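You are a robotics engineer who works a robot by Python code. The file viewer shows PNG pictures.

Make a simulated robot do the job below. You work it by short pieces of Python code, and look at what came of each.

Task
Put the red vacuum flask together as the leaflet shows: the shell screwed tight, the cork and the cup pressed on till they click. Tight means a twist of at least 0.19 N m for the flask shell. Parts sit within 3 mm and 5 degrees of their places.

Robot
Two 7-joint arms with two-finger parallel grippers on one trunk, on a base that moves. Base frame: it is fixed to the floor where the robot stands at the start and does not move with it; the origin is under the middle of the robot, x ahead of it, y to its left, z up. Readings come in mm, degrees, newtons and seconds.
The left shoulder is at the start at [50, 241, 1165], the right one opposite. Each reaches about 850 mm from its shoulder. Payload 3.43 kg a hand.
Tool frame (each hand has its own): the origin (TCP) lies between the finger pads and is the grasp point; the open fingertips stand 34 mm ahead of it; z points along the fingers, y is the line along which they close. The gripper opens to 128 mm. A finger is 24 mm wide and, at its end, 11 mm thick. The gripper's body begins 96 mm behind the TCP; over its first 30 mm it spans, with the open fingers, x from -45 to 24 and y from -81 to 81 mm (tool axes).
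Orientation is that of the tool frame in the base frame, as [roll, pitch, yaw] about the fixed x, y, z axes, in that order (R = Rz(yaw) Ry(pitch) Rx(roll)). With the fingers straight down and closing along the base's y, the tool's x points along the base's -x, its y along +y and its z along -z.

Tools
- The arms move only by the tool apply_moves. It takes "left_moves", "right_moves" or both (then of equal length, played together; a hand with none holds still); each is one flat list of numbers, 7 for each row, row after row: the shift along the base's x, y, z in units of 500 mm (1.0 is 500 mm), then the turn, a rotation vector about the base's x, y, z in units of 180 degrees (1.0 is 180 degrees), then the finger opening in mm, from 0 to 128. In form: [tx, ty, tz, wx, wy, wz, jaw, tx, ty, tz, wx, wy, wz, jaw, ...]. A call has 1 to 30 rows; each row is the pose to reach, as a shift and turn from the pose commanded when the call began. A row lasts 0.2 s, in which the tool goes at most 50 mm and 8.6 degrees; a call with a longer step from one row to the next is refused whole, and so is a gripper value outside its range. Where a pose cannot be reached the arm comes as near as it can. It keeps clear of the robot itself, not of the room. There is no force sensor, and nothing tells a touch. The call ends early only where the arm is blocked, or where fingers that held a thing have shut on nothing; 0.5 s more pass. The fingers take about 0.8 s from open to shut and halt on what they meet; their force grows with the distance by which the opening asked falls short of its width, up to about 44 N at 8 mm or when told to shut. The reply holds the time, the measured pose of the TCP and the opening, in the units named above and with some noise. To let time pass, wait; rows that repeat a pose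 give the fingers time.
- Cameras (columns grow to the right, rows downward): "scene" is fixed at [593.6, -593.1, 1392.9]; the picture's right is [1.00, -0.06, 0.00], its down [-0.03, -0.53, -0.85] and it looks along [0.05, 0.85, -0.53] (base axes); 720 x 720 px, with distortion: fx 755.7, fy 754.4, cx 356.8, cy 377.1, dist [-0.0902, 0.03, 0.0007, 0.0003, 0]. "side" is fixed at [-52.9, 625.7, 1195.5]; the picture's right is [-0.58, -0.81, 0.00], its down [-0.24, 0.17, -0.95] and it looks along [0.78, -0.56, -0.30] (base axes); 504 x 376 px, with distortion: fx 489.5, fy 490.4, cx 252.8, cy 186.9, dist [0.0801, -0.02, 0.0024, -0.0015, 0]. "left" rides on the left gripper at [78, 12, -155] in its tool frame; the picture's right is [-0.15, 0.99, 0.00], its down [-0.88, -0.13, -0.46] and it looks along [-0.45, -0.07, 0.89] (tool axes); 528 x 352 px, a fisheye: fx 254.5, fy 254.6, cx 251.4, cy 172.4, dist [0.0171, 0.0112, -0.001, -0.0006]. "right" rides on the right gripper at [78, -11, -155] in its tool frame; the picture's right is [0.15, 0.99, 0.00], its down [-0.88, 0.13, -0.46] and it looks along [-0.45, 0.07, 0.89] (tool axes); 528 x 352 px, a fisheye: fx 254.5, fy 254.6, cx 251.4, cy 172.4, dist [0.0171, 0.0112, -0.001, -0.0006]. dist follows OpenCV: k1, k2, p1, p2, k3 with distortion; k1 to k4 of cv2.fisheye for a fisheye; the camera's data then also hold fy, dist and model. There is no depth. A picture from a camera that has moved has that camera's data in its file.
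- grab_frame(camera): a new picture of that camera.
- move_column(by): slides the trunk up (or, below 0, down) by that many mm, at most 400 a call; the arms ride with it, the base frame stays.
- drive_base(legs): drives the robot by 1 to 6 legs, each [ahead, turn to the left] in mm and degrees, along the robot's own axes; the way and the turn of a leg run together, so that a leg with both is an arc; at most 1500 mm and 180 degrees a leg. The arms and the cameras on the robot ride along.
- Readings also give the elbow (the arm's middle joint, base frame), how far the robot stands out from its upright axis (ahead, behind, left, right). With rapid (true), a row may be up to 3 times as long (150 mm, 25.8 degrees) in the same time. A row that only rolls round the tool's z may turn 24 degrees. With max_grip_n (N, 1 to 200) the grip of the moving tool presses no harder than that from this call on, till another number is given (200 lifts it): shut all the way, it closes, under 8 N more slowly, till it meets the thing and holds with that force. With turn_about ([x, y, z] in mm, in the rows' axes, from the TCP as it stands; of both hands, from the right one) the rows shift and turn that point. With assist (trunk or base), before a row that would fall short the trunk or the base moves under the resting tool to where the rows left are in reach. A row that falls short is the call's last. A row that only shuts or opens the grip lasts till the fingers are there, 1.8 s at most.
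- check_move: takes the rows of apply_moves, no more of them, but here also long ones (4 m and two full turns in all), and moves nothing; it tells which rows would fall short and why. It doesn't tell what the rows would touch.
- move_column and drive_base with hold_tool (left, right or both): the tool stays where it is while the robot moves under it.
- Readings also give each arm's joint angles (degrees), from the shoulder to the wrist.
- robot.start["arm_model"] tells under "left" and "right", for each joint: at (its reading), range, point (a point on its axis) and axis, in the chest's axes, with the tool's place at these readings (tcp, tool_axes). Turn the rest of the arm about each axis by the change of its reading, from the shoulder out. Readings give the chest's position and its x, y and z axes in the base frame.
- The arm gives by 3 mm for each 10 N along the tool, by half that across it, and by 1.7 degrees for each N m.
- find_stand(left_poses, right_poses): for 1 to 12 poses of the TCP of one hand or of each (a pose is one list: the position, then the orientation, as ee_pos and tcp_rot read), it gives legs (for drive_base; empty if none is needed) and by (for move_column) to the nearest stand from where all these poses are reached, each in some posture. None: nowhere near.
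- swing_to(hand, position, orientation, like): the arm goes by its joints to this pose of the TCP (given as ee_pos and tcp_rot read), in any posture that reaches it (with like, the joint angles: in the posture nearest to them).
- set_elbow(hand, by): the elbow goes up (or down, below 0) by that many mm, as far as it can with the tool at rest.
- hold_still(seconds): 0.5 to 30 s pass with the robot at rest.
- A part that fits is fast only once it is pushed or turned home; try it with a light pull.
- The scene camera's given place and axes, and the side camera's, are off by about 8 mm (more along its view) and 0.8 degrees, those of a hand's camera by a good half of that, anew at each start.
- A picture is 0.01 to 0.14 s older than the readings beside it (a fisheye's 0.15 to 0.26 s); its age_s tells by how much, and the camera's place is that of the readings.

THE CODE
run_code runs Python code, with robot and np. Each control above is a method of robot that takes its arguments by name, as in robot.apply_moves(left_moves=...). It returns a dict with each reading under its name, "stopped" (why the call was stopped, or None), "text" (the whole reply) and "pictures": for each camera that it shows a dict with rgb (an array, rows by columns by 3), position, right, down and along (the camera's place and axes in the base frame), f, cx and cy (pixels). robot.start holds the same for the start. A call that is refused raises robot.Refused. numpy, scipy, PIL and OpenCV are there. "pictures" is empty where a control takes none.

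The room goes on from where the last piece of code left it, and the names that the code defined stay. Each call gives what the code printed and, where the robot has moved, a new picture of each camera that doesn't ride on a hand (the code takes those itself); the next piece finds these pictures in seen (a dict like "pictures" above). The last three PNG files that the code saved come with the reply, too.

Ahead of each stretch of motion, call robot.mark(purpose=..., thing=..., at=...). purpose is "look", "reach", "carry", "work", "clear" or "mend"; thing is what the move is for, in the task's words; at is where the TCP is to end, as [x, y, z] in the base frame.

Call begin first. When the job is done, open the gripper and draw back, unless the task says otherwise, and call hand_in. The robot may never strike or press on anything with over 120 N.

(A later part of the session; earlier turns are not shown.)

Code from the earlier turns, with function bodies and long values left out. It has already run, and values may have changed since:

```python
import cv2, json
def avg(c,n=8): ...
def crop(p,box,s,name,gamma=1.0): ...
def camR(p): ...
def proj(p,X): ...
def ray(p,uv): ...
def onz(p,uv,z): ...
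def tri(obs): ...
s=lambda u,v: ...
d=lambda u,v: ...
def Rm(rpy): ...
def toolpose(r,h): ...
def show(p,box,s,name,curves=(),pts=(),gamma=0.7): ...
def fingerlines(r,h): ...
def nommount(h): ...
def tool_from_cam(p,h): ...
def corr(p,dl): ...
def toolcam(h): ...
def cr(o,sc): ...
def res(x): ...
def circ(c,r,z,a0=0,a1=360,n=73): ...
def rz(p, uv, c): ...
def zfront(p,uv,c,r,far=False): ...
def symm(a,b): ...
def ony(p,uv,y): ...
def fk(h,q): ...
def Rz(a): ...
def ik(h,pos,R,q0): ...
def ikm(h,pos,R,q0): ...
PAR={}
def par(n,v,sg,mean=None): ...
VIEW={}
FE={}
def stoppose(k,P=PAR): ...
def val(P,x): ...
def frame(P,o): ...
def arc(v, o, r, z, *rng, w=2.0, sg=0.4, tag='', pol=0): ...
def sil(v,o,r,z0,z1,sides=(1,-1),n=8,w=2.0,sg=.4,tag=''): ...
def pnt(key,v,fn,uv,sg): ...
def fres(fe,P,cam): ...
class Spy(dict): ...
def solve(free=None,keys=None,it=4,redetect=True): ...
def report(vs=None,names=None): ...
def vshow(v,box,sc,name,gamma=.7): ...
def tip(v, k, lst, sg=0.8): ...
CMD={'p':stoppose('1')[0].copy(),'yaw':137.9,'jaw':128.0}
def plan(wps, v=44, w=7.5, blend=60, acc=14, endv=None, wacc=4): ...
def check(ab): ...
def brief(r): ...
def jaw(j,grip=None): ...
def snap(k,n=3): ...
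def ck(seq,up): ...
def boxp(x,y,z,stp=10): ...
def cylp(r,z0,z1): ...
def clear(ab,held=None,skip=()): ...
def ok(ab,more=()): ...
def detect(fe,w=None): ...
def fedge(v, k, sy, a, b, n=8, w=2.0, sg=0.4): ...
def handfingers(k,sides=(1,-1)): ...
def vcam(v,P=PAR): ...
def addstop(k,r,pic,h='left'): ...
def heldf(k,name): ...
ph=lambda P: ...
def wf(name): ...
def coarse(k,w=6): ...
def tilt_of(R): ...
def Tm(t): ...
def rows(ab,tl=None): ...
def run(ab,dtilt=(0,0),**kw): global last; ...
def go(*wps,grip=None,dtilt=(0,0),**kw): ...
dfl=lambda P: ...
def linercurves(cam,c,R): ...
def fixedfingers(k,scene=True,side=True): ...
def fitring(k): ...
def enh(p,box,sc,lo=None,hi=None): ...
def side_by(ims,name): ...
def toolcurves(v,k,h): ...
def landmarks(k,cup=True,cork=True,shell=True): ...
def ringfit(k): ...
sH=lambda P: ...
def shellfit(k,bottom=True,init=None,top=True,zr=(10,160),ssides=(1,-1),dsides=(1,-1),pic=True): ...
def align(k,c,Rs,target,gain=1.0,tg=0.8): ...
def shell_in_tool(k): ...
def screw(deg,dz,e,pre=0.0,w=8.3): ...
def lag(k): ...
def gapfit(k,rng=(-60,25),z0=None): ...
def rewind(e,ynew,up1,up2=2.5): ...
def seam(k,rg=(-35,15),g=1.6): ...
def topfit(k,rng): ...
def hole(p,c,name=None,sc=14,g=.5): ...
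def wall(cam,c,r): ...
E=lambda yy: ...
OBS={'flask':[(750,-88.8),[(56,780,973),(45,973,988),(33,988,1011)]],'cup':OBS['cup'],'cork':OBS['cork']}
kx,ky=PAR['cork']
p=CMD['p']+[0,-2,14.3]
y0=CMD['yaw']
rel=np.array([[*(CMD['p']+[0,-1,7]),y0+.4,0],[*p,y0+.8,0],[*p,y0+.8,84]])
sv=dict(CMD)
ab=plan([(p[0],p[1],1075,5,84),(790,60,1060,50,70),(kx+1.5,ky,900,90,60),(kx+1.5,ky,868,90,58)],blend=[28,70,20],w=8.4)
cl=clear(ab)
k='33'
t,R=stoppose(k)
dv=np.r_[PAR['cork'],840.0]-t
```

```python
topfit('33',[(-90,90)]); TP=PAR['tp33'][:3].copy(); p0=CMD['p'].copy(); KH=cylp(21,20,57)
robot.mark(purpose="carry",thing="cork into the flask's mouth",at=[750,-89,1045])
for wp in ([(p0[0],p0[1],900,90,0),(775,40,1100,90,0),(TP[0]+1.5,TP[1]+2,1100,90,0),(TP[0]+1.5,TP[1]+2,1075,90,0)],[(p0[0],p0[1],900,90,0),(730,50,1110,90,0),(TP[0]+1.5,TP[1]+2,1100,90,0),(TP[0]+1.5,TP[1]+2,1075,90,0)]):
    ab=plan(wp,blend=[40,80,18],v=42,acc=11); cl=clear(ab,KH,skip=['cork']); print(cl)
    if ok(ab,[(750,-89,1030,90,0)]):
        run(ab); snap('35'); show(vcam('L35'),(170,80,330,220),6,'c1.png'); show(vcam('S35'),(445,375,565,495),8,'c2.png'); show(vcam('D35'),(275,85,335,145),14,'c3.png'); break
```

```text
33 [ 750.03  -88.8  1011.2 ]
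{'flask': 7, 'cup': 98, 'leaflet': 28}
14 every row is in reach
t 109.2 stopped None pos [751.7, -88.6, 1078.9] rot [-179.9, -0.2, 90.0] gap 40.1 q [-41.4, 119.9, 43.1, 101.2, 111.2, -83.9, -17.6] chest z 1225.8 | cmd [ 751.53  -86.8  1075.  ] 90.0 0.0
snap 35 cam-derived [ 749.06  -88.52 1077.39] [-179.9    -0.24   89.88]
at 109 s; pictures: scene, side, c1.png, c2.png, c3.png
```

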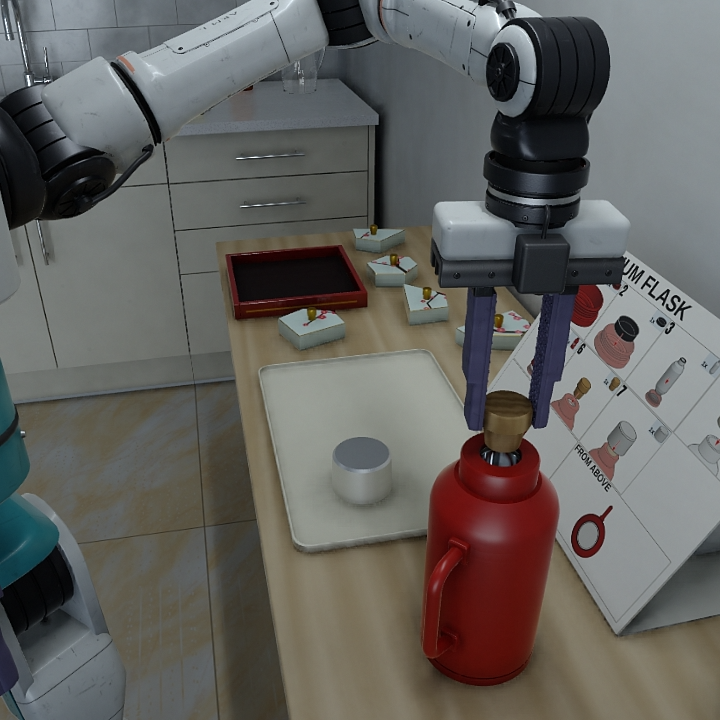

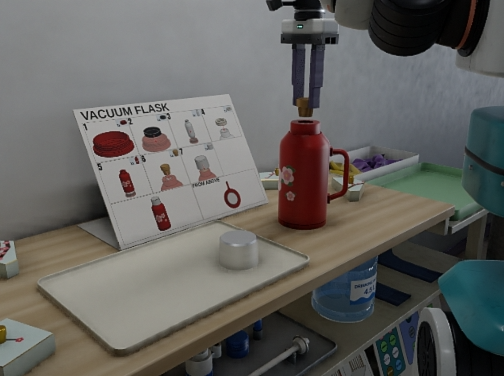

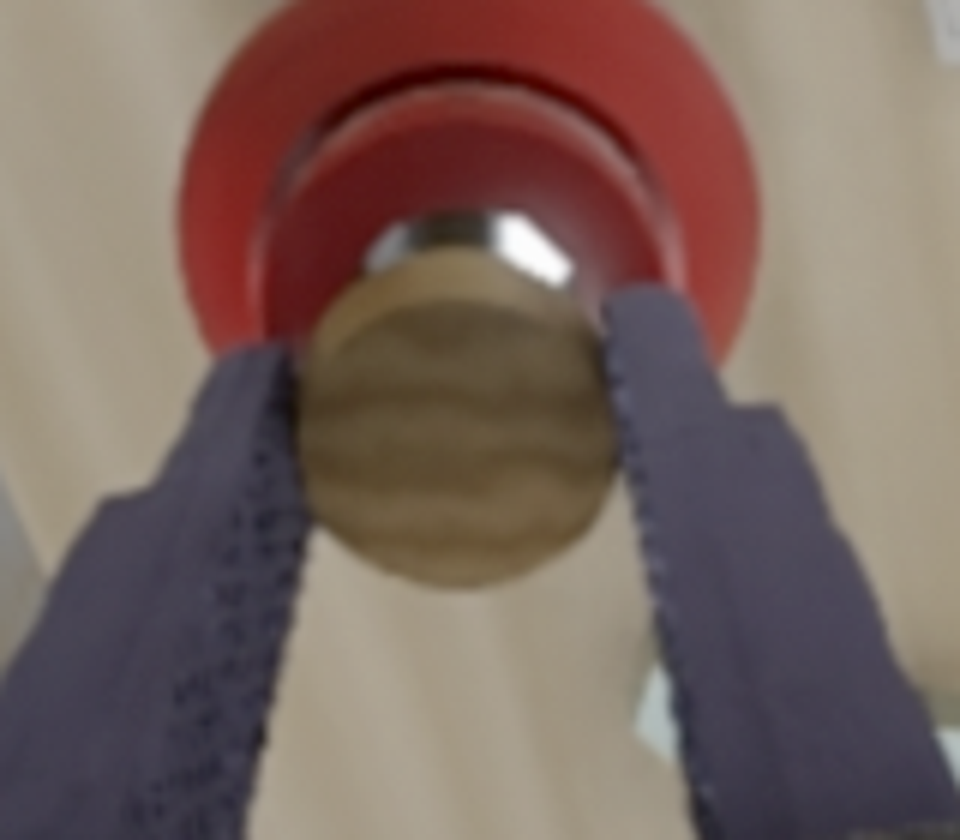

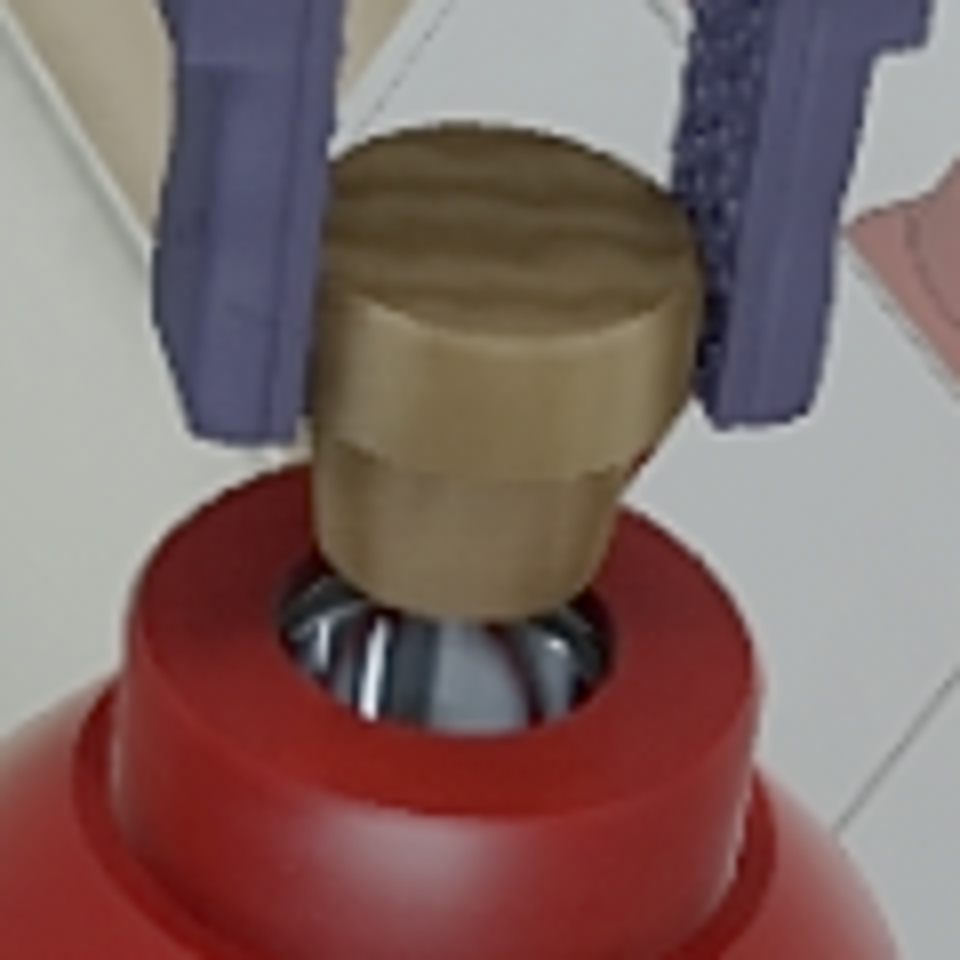

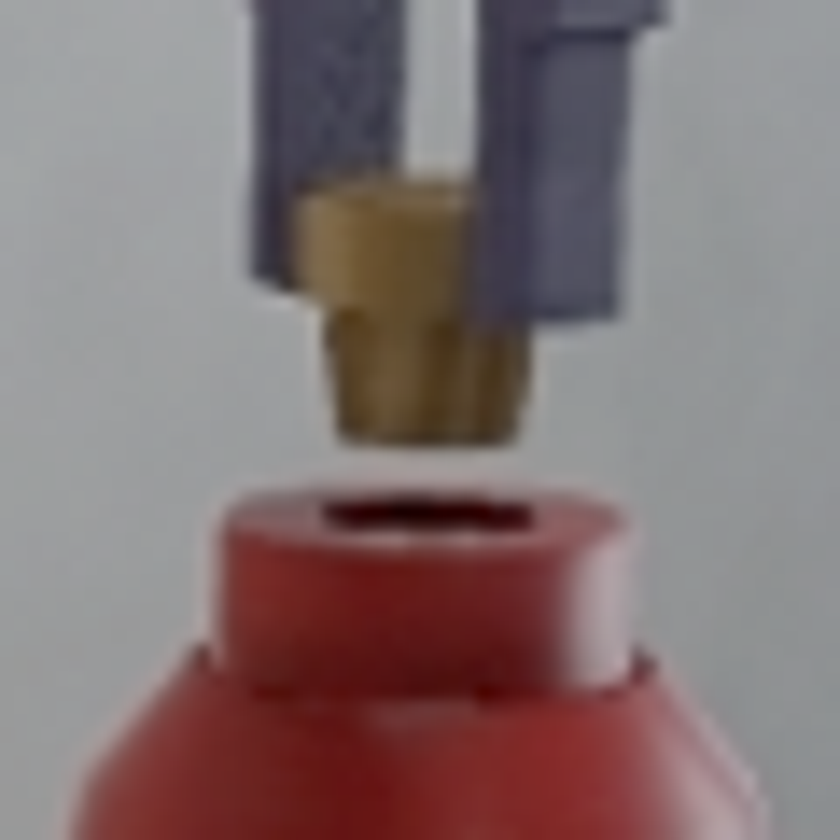

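```python
par('h_cork',[0,0,55.7,0,0],[3,.4,2,.5,1.5]); par('kk',[14.3,20.3,21.5,36,19.3],[.6,.3,1.5,1,1]); par('mouth',np.r_[TP,0,0],[.3,.3,.3,.01,.01])
def corkfit(k,stem=True,free=('h_cork','kk')):
    hf=heldf(k,'h_cork'); K=lambda i:(lambda P:P['kk'][i])
    for w in(4,2):
        if stem: arc('S'+k,hf,K(0),0,(-70,70),w=w,tag='a'); arc('D'+k,hf,K(0),0,(-60,60),w=2,tag='a')
        arc('S'+k,hf,K(1),K(2),(-50,70),w=w,tag='b'); arc('S'+k,hf,K(4),K(3),(135,235),w=w,tag='c')
        arc('L'+k,hf,K(1),K(2),(-45,45),w=w,tag='b'); arc('L'+k,hf,K(1),lambda P:P['kk'][3]-1.2,(130,230),w=w,tag='c')
        if stem: arc('L'+k,wf('mouth'),'s_ri',0,(-50,50),w=w,tag='m')
        for sy in(1,-1): fedge('S'+k,k,sy,(-1,0,None),(-1,1,None),n=4,w=w)
        fedge('D'+k,k,-1,(1,1,None),(-1,1,None),n=4); fedge('D'+k,k,1,(1,0,10),(1,0,-5),n=3,sg=2)
        if stem: sil('D'+k,hf,15.3,9,13,n=3,w=2)
        solve(['st_'+k,*free],[q for q in FE if q[0][1:]==k],it=6)
    c,Rk=hf(PAR); t,R=stoppose(k); print('cork foot',c,tilt_of(Rk),'tcp',t,tilt_of(R),PAR['h_cork'],PAR['kk']); return c,Rk
c,Rk=corkfit('35'); report(['L35','S35','D35'],['st_35']); print('mouth',TP)
vshow('L35',(170,80,330,220),6,'c1.png'); vshow('S35',(445,375,565,495),8,'c2.png')
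```

```text
cork foot [ 749.94  -89.21 1023.87] [0.17 0.31] tcp [ 750.16  -89.04 1078.62] [0.07 0.35] [-0.23  0.11 54.75  0.04  0.1 ] [14.76 20.69 21.19 37.37 19.45]
('S35', 'held', '', '', 'a') 18 / 18 mean -0.12 rms 0.44
('D35', 'held', '', '', 'a') 16 / 16 mean 0.07 rms 0.12
('S35', 'held', '', '', 'b') 14 / 16 mean -0.11 rms 0.44
('S35', 'held', '', '', 'c') 13 / 13 mean -0.01 rms 0.13
('L35', 'held', '', '', 'b') 11 / 12 mean 0.01 rms 0.49
('L35', 'held', '', '', 'c') 13 / 13 mean -0.03 rms 0.22
('L35', 'held', 's_ri', '', 'm') 13 / 13 mean -0.05 rms 0.30
('S35', 'fin', 1, (-1, 0, None), (-1, 1, None)) 4 / 4 mean 0.12 rms 0.36
('S35', 'fin', -1, (-1, 0, None), (-1, 1, None)) 4 / 4 mean -0.00 rms 0.42
('D35', 'fin', -1, (1, 1, None), (-1, 1, None)) 4 / 4 mean 0.05 rms 0.10
('D35', 'fin', 1, (1, 0, 10), (1, 0, -5)) 0 / 3 
('D35', 'held', 15.3, 'sil', '') 6 / 6 mean -0.32 rms 0.54
st_35 [-0.22 -0.48  0.47 -0.16  0.25  0.2 ] ±0.37
mouth [ 750.03  -88.8  1011.2 ]
at 109 s; pictures: c1.png, c2.png
```

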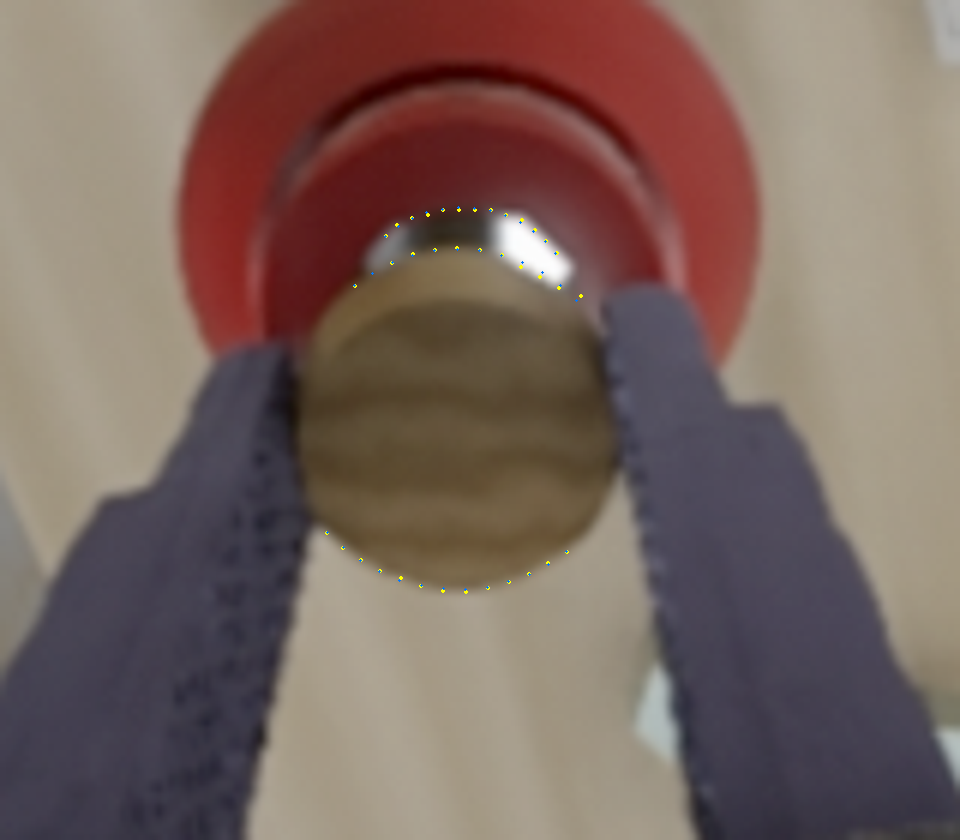

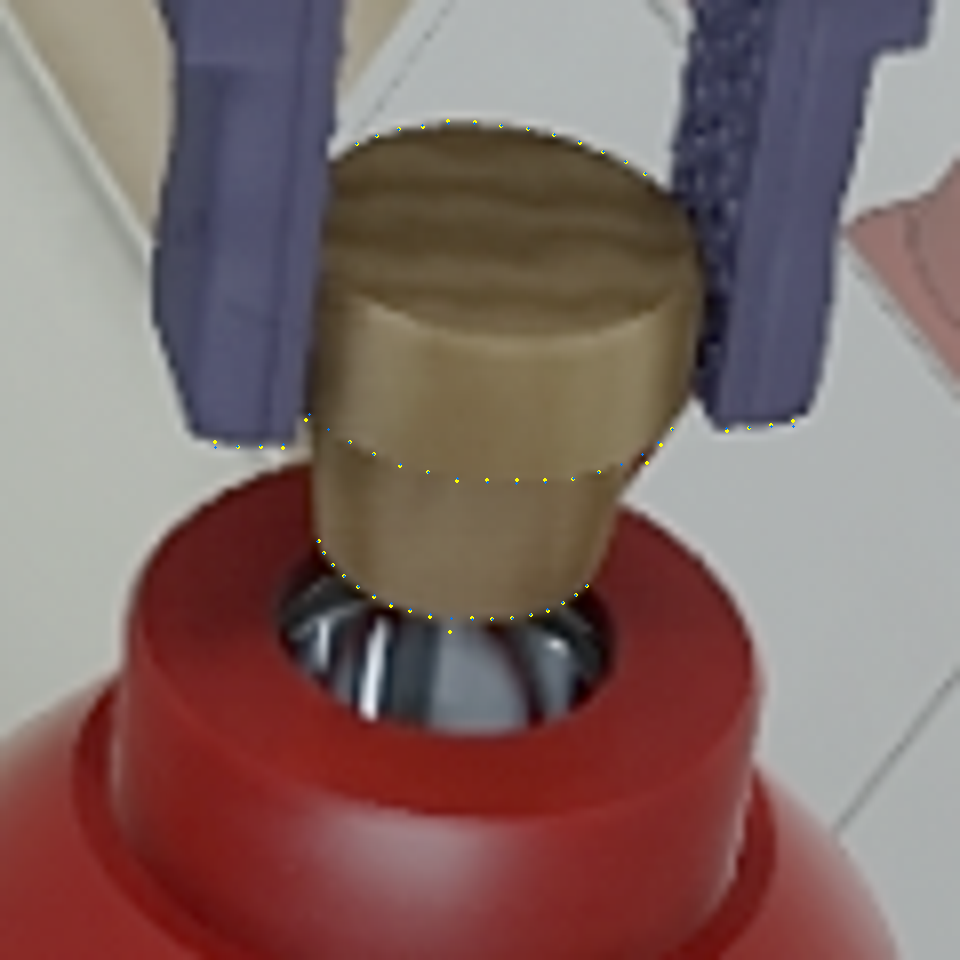

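```python
lag('35')
go((*(CMD['p']+[.1,.4,-34]),90,0),v=8,acc=4,endv=2); snap('36'); lag('36'); c,Rk=corkfit('36',stem=False,free=())
print('head underside above mouth',c[2]+PAR['kk'][2]-TP[2]); gapfit('36',(15,55))
vshow('S36',(445,395,565,515),8,'c2.png'); show(vcam('D36'),(275,95,335,145),14,'c3.png')
```

```text
reading-cmd [-1.14 -1.76  3.14] yaw lag -0.06
t 111.0 stopped None pos [749.8, -89.1, 1046.2] rot [179.9, 0.1, 89.9] gap 40.1 q [-44.2, 119.1, 41.3, 102.8, 108.8, -79.3, -17.0] chest z 1224.9 | cmd [ 751.63  -86.4  1041.  ] 90.0 0.0
snap 36 cam-derived [ 749.31  -88.47 1047.64] [179.97   0.04  89.87]
reading-cmd [-2.07 -2.39  5.92] yaw lag -0.12
cork foot [750.18 -87.92 991.54] [-0.11 -0.17] tcp [ 749.94  -87.49 1046.28] [-0.22 -0.13] [-0.23  0.11 54.75  0.04  0.1 ] [14.76 20.69 21.19 37.37 19.45]
head underside above mouth 1.5241425555407204
36 base [750.   -88.77] [('S', '790.0', '792.4', '2.4', '0.5'), ('D', '789.3', '792.3', '3.0', '0.4')]
at 111 s; pictures: scene, side, c2.png, c3.png
```

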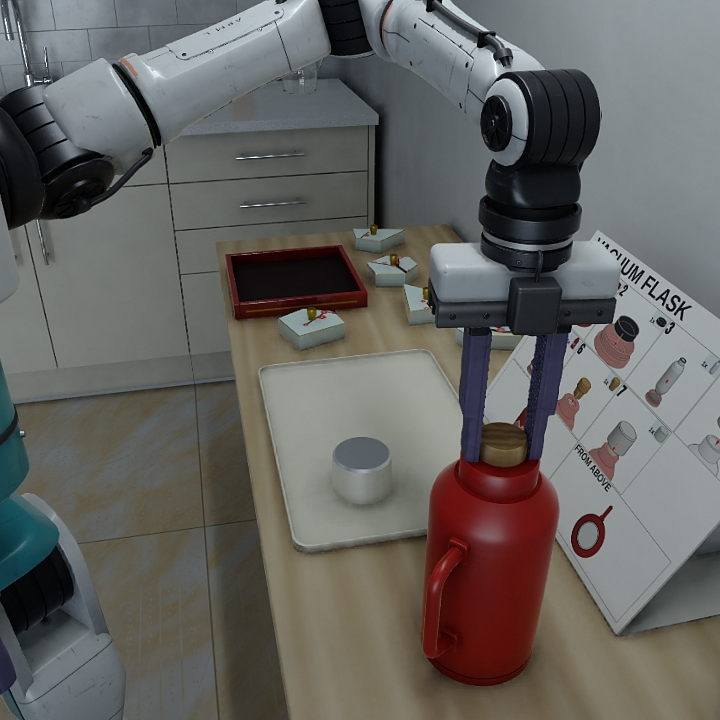

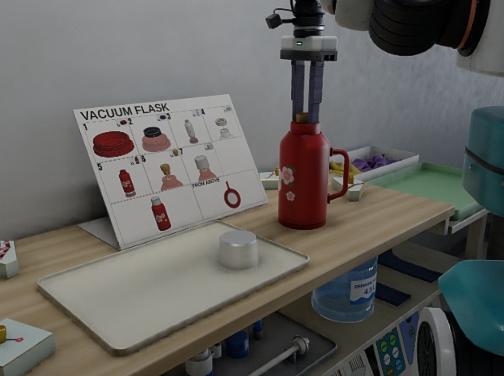

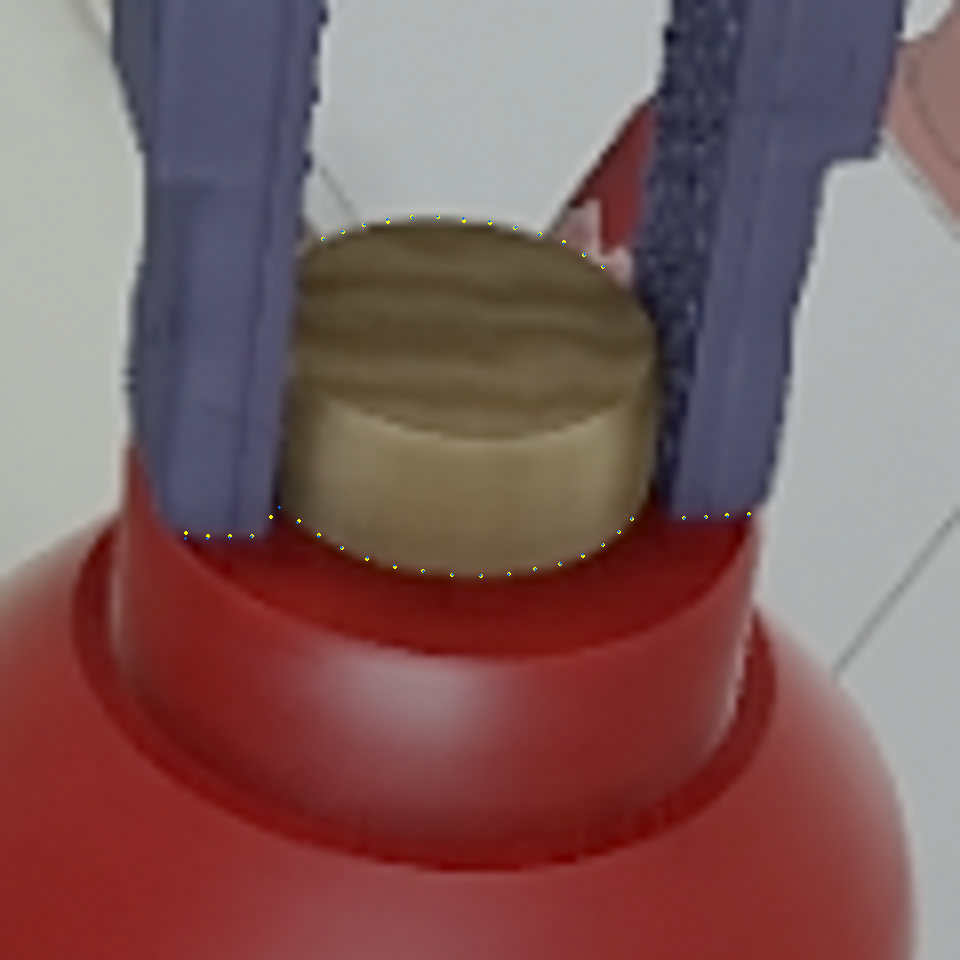

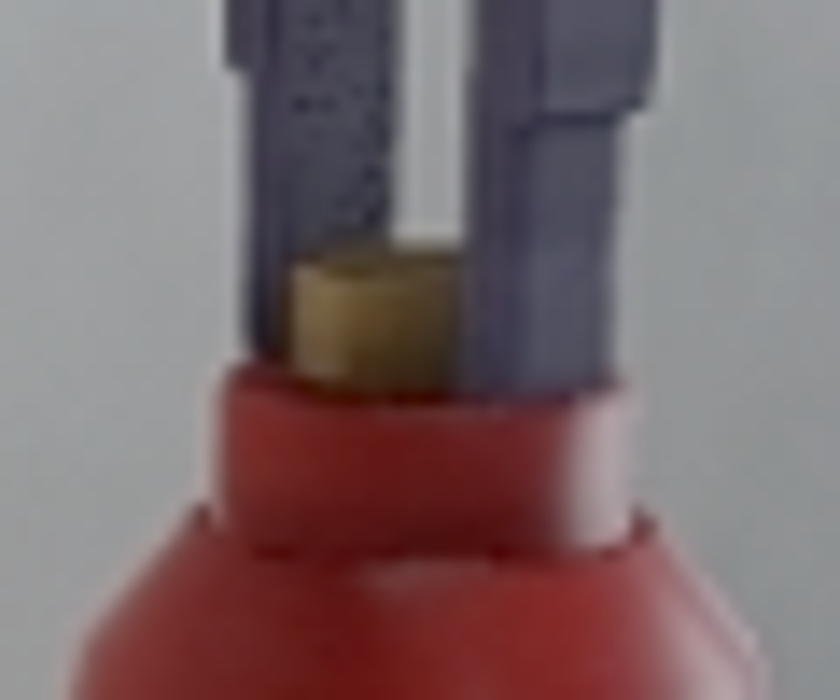

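```python
def corktop(k):
    n='ct'+k; par(n,np.r_[TP[:2],1028.5,0,0],[1,.01,5,.01,.01])
    for w in(4,2):
        arc('S'+k,wf(n),lambda P:P['kk'][4],0,(135,235),w=w,tag='ct'); solve([n],[q for q in FE if q[0]=='S'+k and q[-1]=='ct'],it=5)
    print(k,'cork top',PAR[n][:3],'head above mouth',PAR[n][2]-(PAR['kk'][3]-PAR['kk'][2])-TP[2])
corktop('36')
robot.mark(purpose="work",thing="press the cork in till it clicks",at=[750,-89,1044])
go((*(CMD['p']+[0,-.5,-7]),90,0),acc=2.5,endv=2); snap('37'); lag('37'); corktop('37')
side_by([show(vcam('S'+k),(445,405,555,505),7,None) for k in('36','37')],'c2.png'); side_by([show(vcam('L'+k),(190,100,310,200),6,None) for k in('36','37')],'c1.png')
```

```text
36 cork top [ 750.05  -88.8  1029.44] head above mouth 2.0583600442821535
t 111.9 stopped None pos [749.9, -89.4, 1045.3] rot [179.9, 0.0, 89.9] gap 40.1 q [-44.6, 119.7, 41.4, 102.3, 109.0, -79.2, -17.2] chest z 1225.4 | cmd [ 751.63  -86.9  1034.  ] 90.0 0.0
snap 37 cam-derived [ 748.56  -88.96 1046.44] [179.99  -0.11  89.87]
reading-cmd [-2.4  -2.29 11.87] yaw lag -0.11
37 cork top [ 750.12  -88.8  1028.94] head above mouth 1.5611254774091776
at 112 s; pictures: scene, side, c2.png, c1.png
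```

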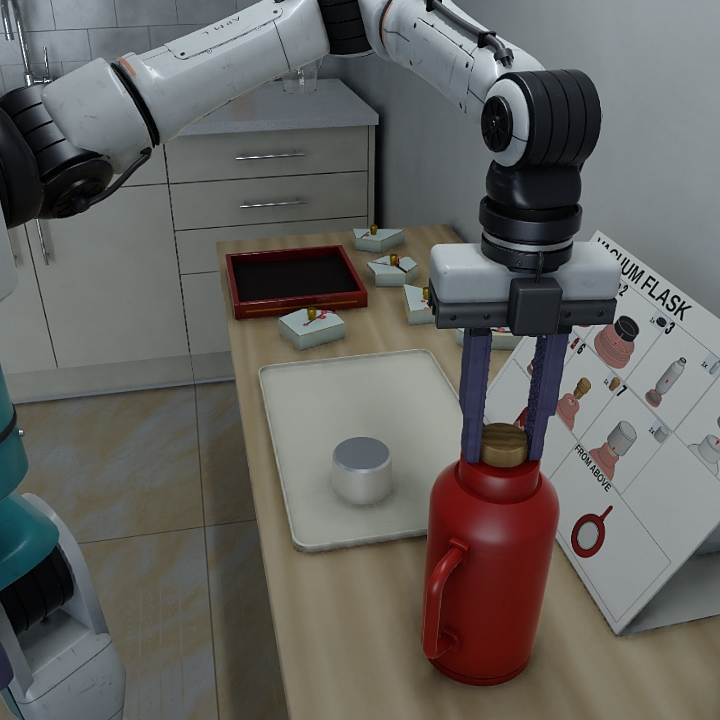

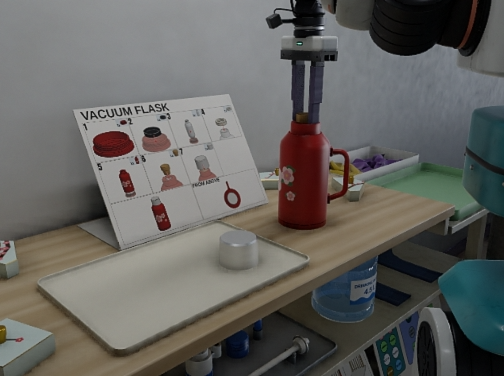

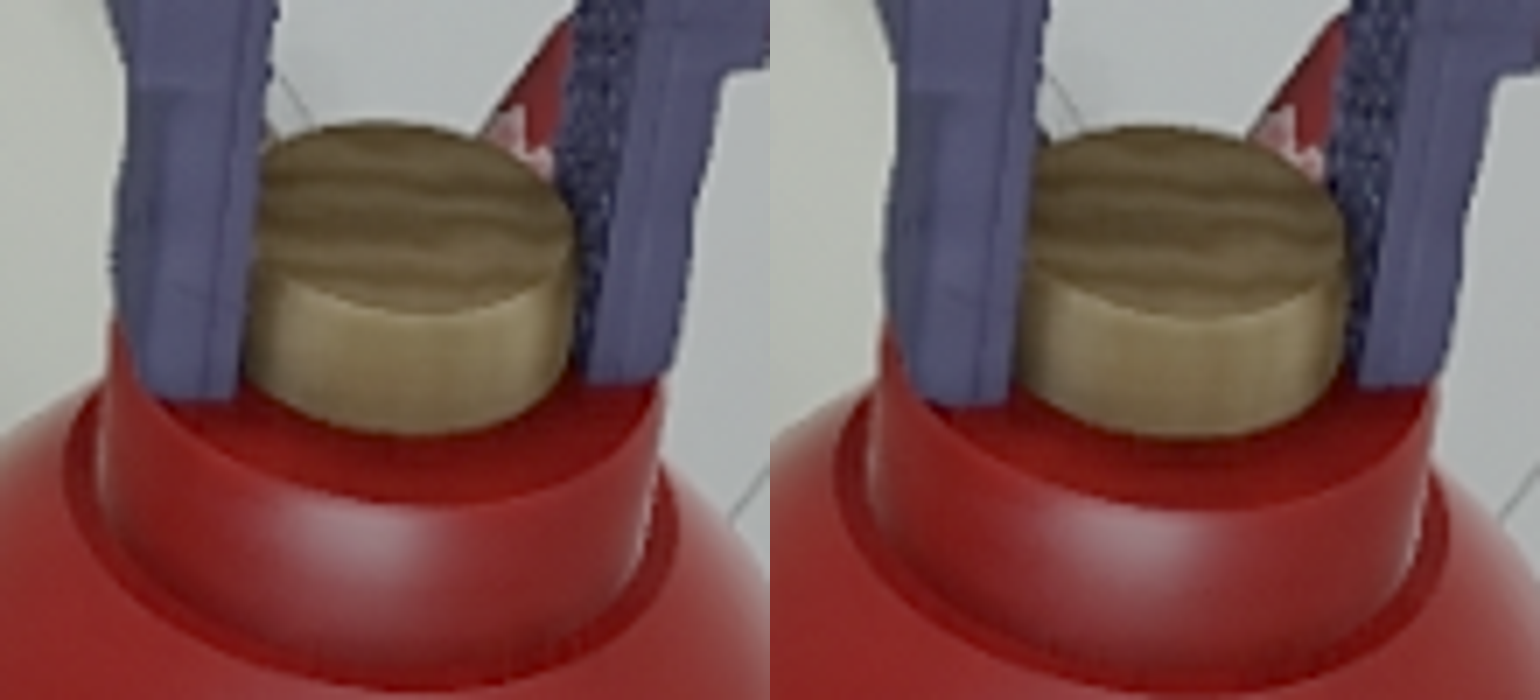

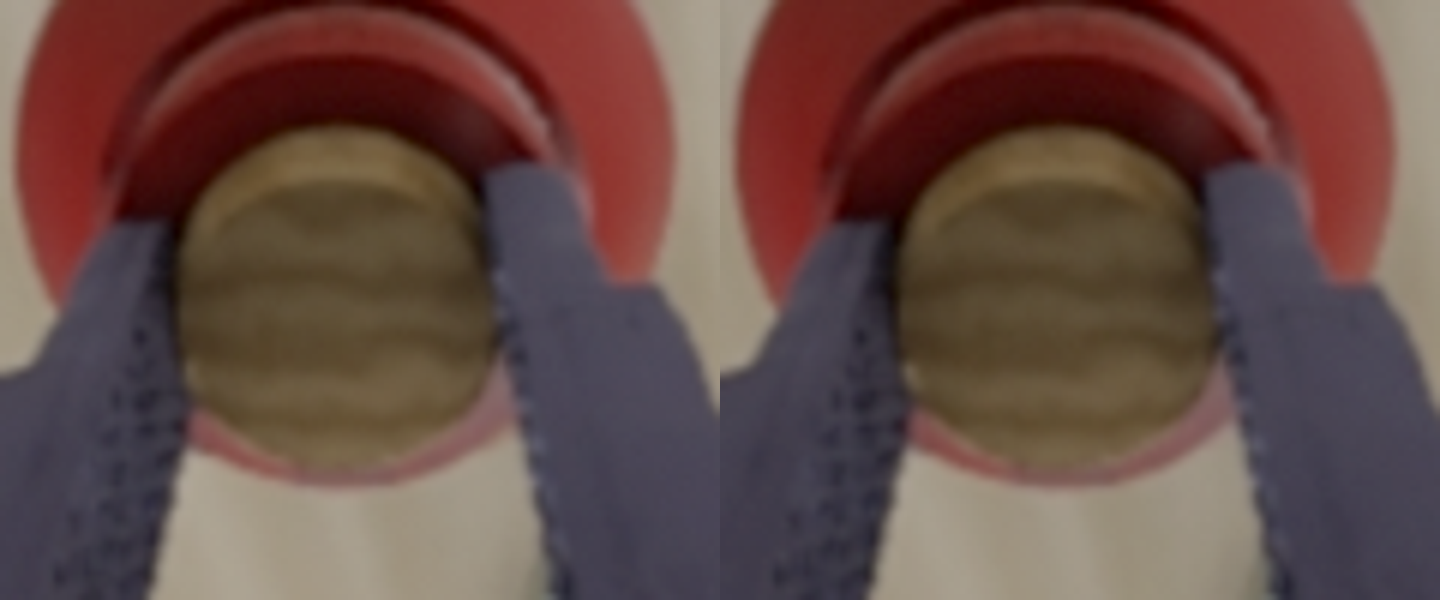

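```python
p=CMD['p']+[0,0,9.5]
run([[*(CMD['p']+[0,0,5]),90,0],[*p,90,0],[*p,90,48],[*(p+[-.5,-.5,5.5]),90,48]]); snap('38'); lag('38'); corktop('38')
show(vcam('S38'),(445,405,555,505),7,'c1.png'); show(vcam('L38'),(190,100,310,200),6,'c2.png')
```

```text
t 113.5 stopped None pos [748.7, -89.8, 1049.6] rot [179.9, 0.0, 89.9] gap 48.3 q [-43.6, 119.7, 41.4, 102.6, 109.4, -79.9, -16.9] chest z 1225.6 | cmd [ 751.13  -87.4  1049.  ] 90.0 48.0
snap 38 cam-derived [ 749.09  -90.78 1051.85] [179.98  -0.1   89.8 ]
reading-cmd [-2.23 -2.89  1.73] yaw lag -0.15
38 cork top [ 750.08  -88.8  1028.8 ] head above mouth 1.4142854651597645
at 113 s; pictures: scene, side, c1.png, c2.png
```

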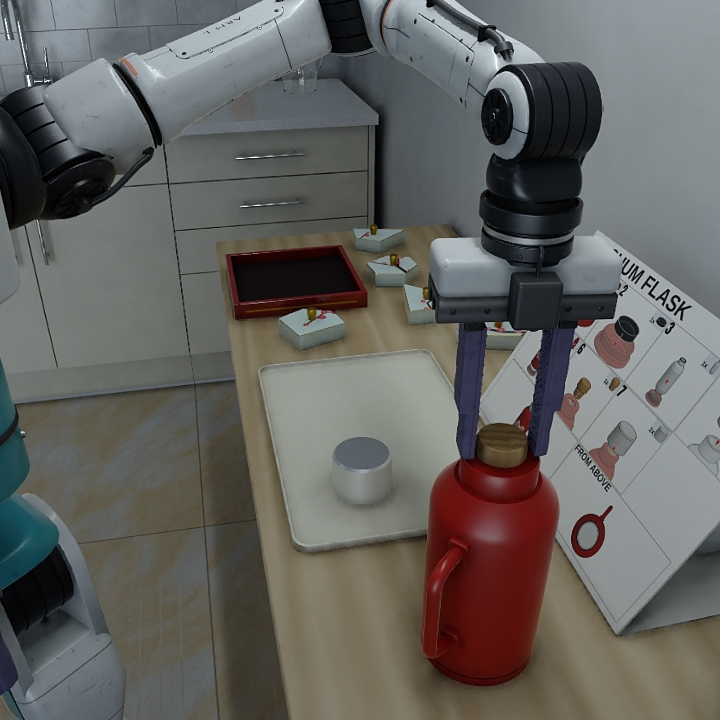

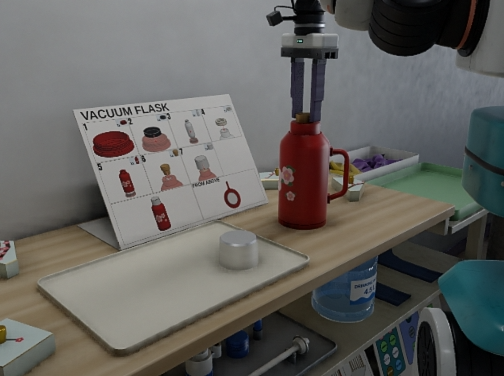

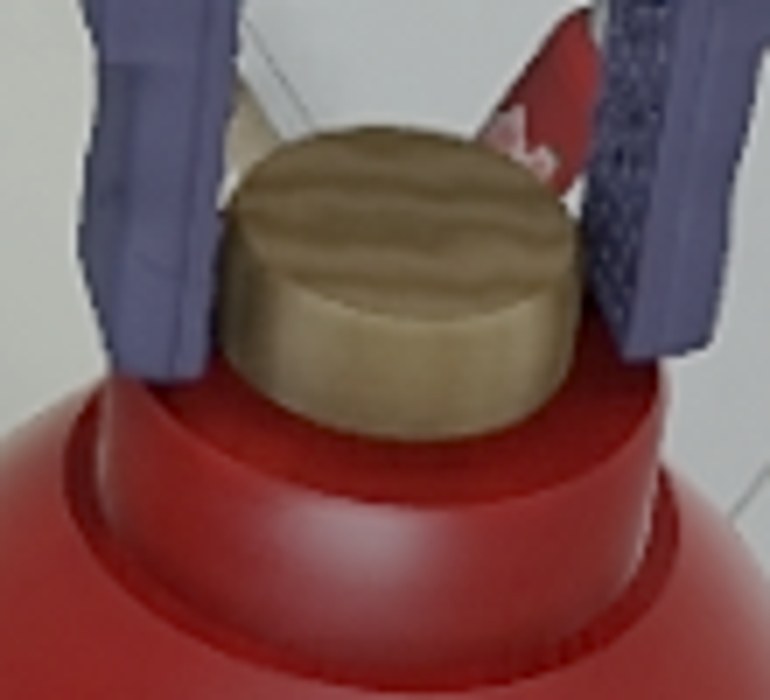

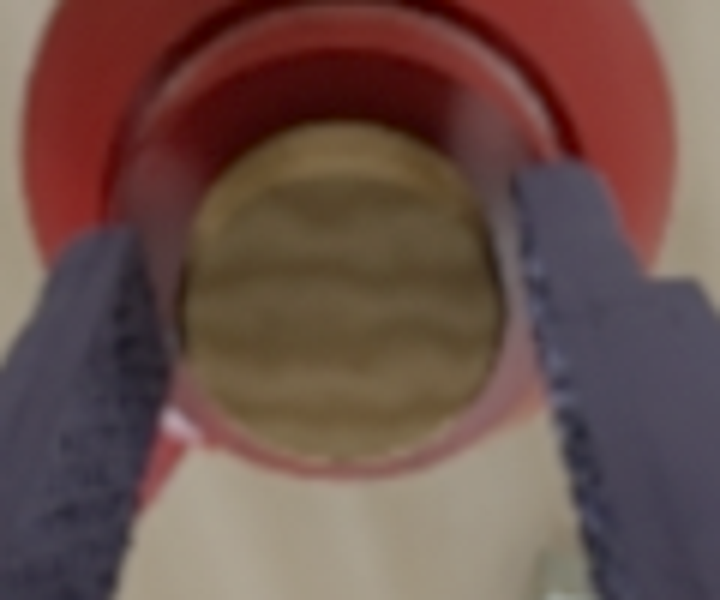

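```python
p=CMD['p']+[.6,.4,-1]
run([[*p,90,48],[*p,90,0],[*(p-[0,0,3]),90,0],[*(p-[0,0,7]),90,0],[*(p-[0,0,10]),90,0],[*(p-[0,0,11.5]),90,0]],max_grip_n=200); snap('39'); lag('39'); corktop('39')
side_by([show(vcam('S'+k),(445,405,555,505),7,None) for k in('38','39')],'c2.png'); side_by([show(vcam('D'+k),(280,100,330,145),14,None,gamma=.5) for k in('38','39')],'c1.png')
```

```text
t 115.3 stopped None pos [750.3, -90.3, 1050.2] rot [179.8, -0.1, 89.7] gap 39.8 q [-44.2, 119.9, 41.2, 102.2, 109.2, -79.2, -17.2] chest z 1225.2 | cmd [ 751.73  -87.   1036.5 ] 90.0 0.0
snap 39 cam-derived [ 749.54  -90.38 1050.06] [179.82  -0.07  89.89]
reading-cmd [-1.81 -3.34 13.63] yaw lag -0.20
39 cork top [ 750.18  -88.8  1027.16] head above mouth -0.21937463144695357
at 115 s; pictures: scene, side, c2.png, c1.png
```

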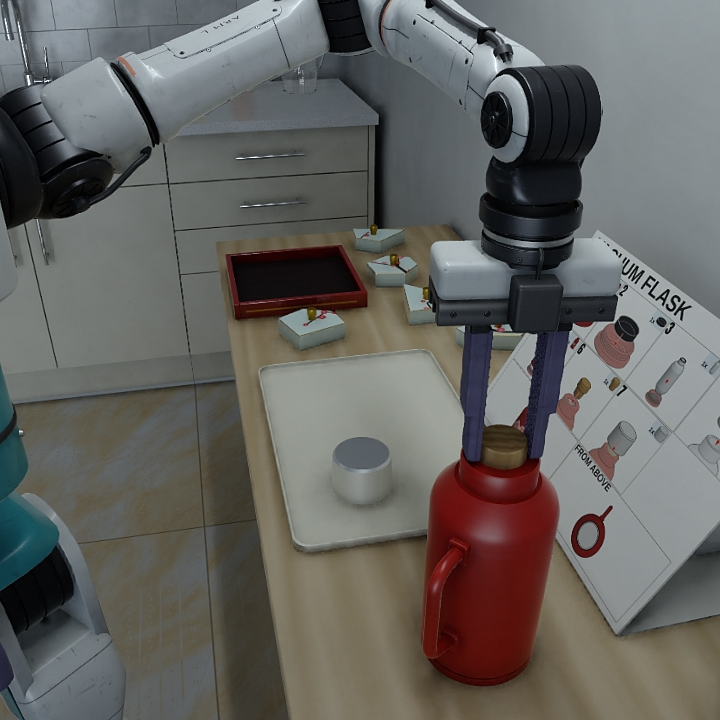

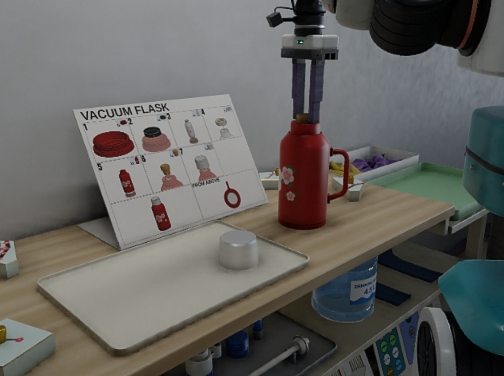

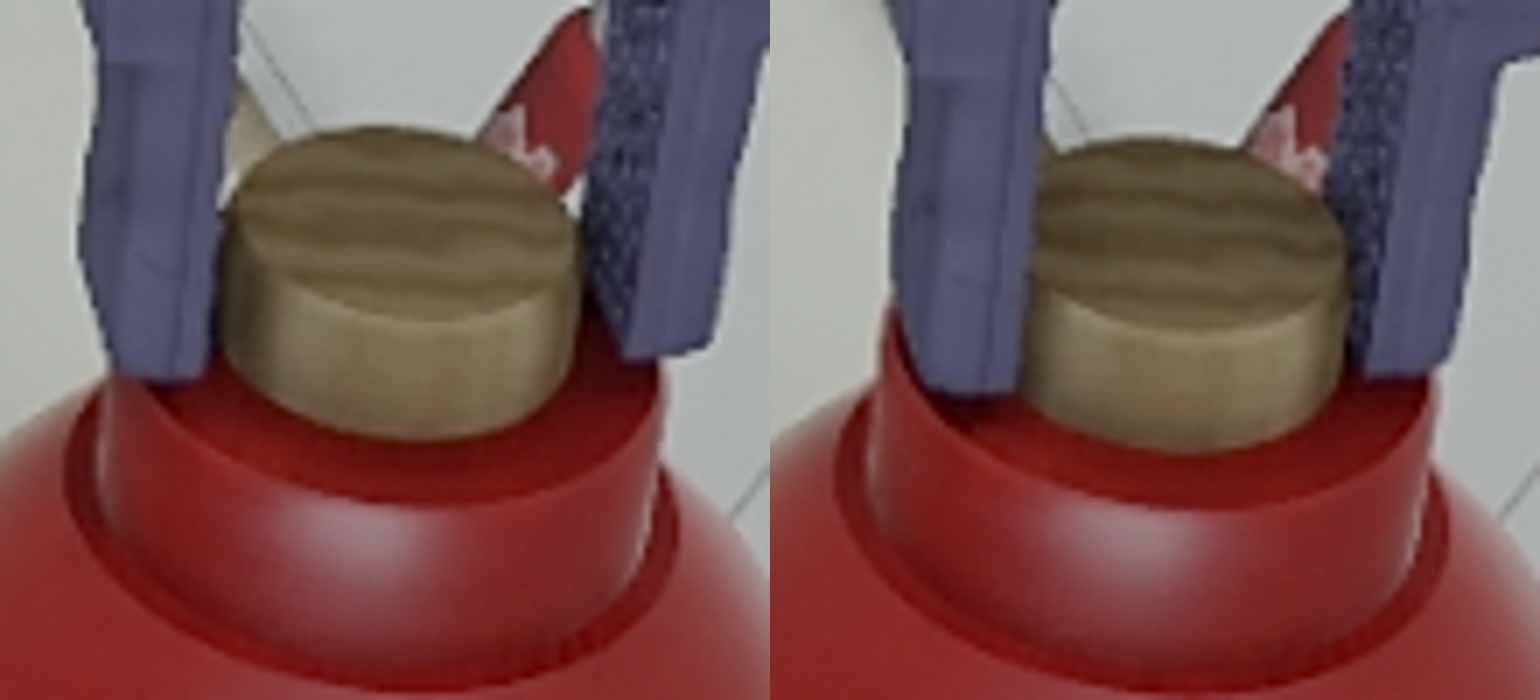

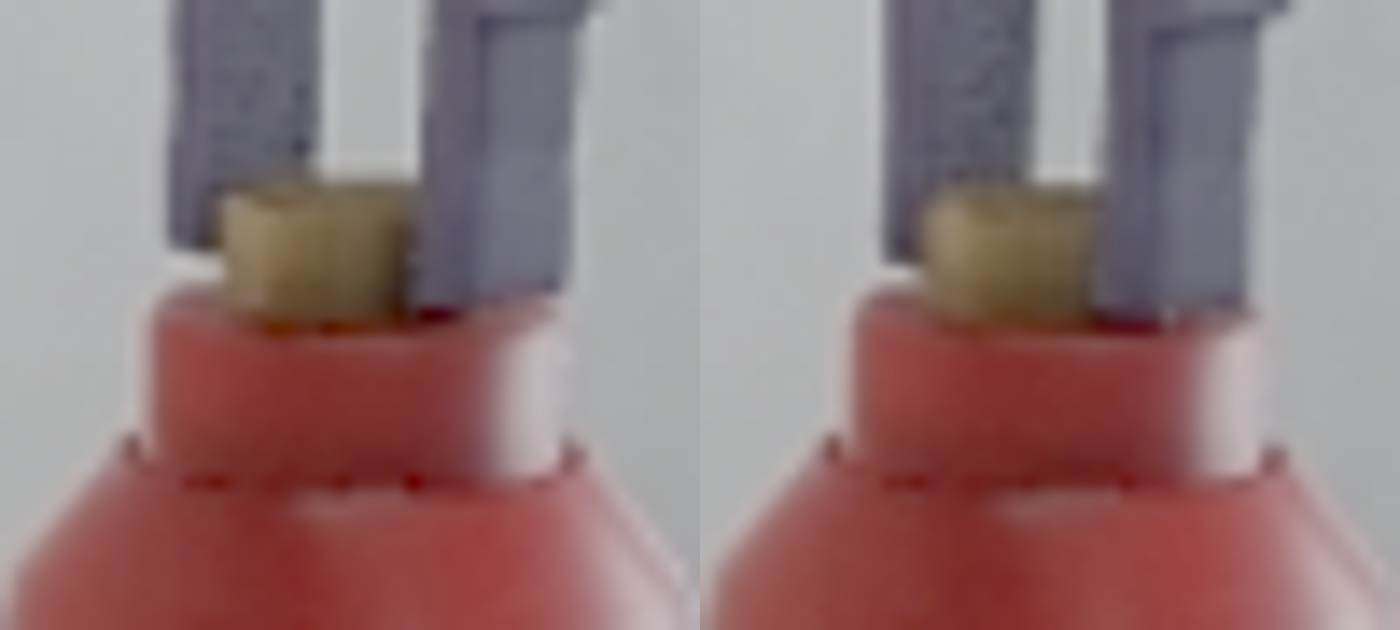

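```python
robot.mark(purpose="work",thing="check the cork with a light pull",at=[750,-89,1051])
p=CMD['p'].copy()
run([[*(p+[0,0,5]),90,0],[*(p+[0,0,10]),90,0],[*(p+[0,0,12.8]),90,0],[*(p+[0,0,14]),90,0]]); snap('40'); lag('40'); corktop('40')
def shift(a,b,box):
    A_,B_=[cv2.cvtColor(VIEW[v][0]['rgb'],cv2.COLOR_RGB2GRAY).astype(np.float32)[box[1]:box[3],box[0]:box[2]] for v in(a,b)]
    return cv2.findTransformECC(A_,B_,np.eye(2,3,dtype=np.float32),cv2.MOTION_TRANSLATION,(3,100,1e-6),None,3)[1][:,2]
for k in('36','37','39','40'): print(k,'handle px',shift('S38','S'+k,(425,530,475,665)),'foot px',shift('S38','S'+k,(450,660,525,695)),'cork px',shift('S38','S'+k,(492,420,520,472)),'gripper px',shift('S38','S'+k,(470,280,600,335)))
side_by([show(vcam('S'+k),(445,405,555,505),7,None) for k in('39','40')],'c2.png')
```

```text
t 117.2 stopped None pos [749.9, -89.6, 1050.9] rot [180.0, -0.2, 89.8] gap 39.8 q [-44.5, 119.2, 42.9, 102.6, 108.8, -80.7, -16.7] chest z 1225.2 | cmd [ 751.73  -87.   1050.5 ] 90.0 0.0
snap 40 cam-derived [ 748.9   -90.49 1050.85] [179.93  -0.1   89.78]
reading-cmd [-2.33 -3.05  0.37] yaw lag -0.21
40 cork top [ 750.21  -88.8  1029.46] head above mouth 2.074417519557983
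36 handle px [-0.07 -0.15] foot px [-0.27 -0.18] cork px [ 0.27 -0.58] gripper px [-1.49  3.93]
37 handle px [0.06 0.37] foot px [-0.09 -0.01] cork px [ 0.01 -0.06] gripper px [-1.04  4.57]
39 handle px [0.04 0.27] foot px [-0.04  0.06] cork px [-0.86  1.67] gripper px [-0.38  1.66]
40 handle px [ 0.05 -1.73] foot px [ 0.2  -1.01] cork px [ 0.45 -0.58] gripper px [ 0.34 -0.41]
at 117 s; pictures: scene, side, c2.png
```

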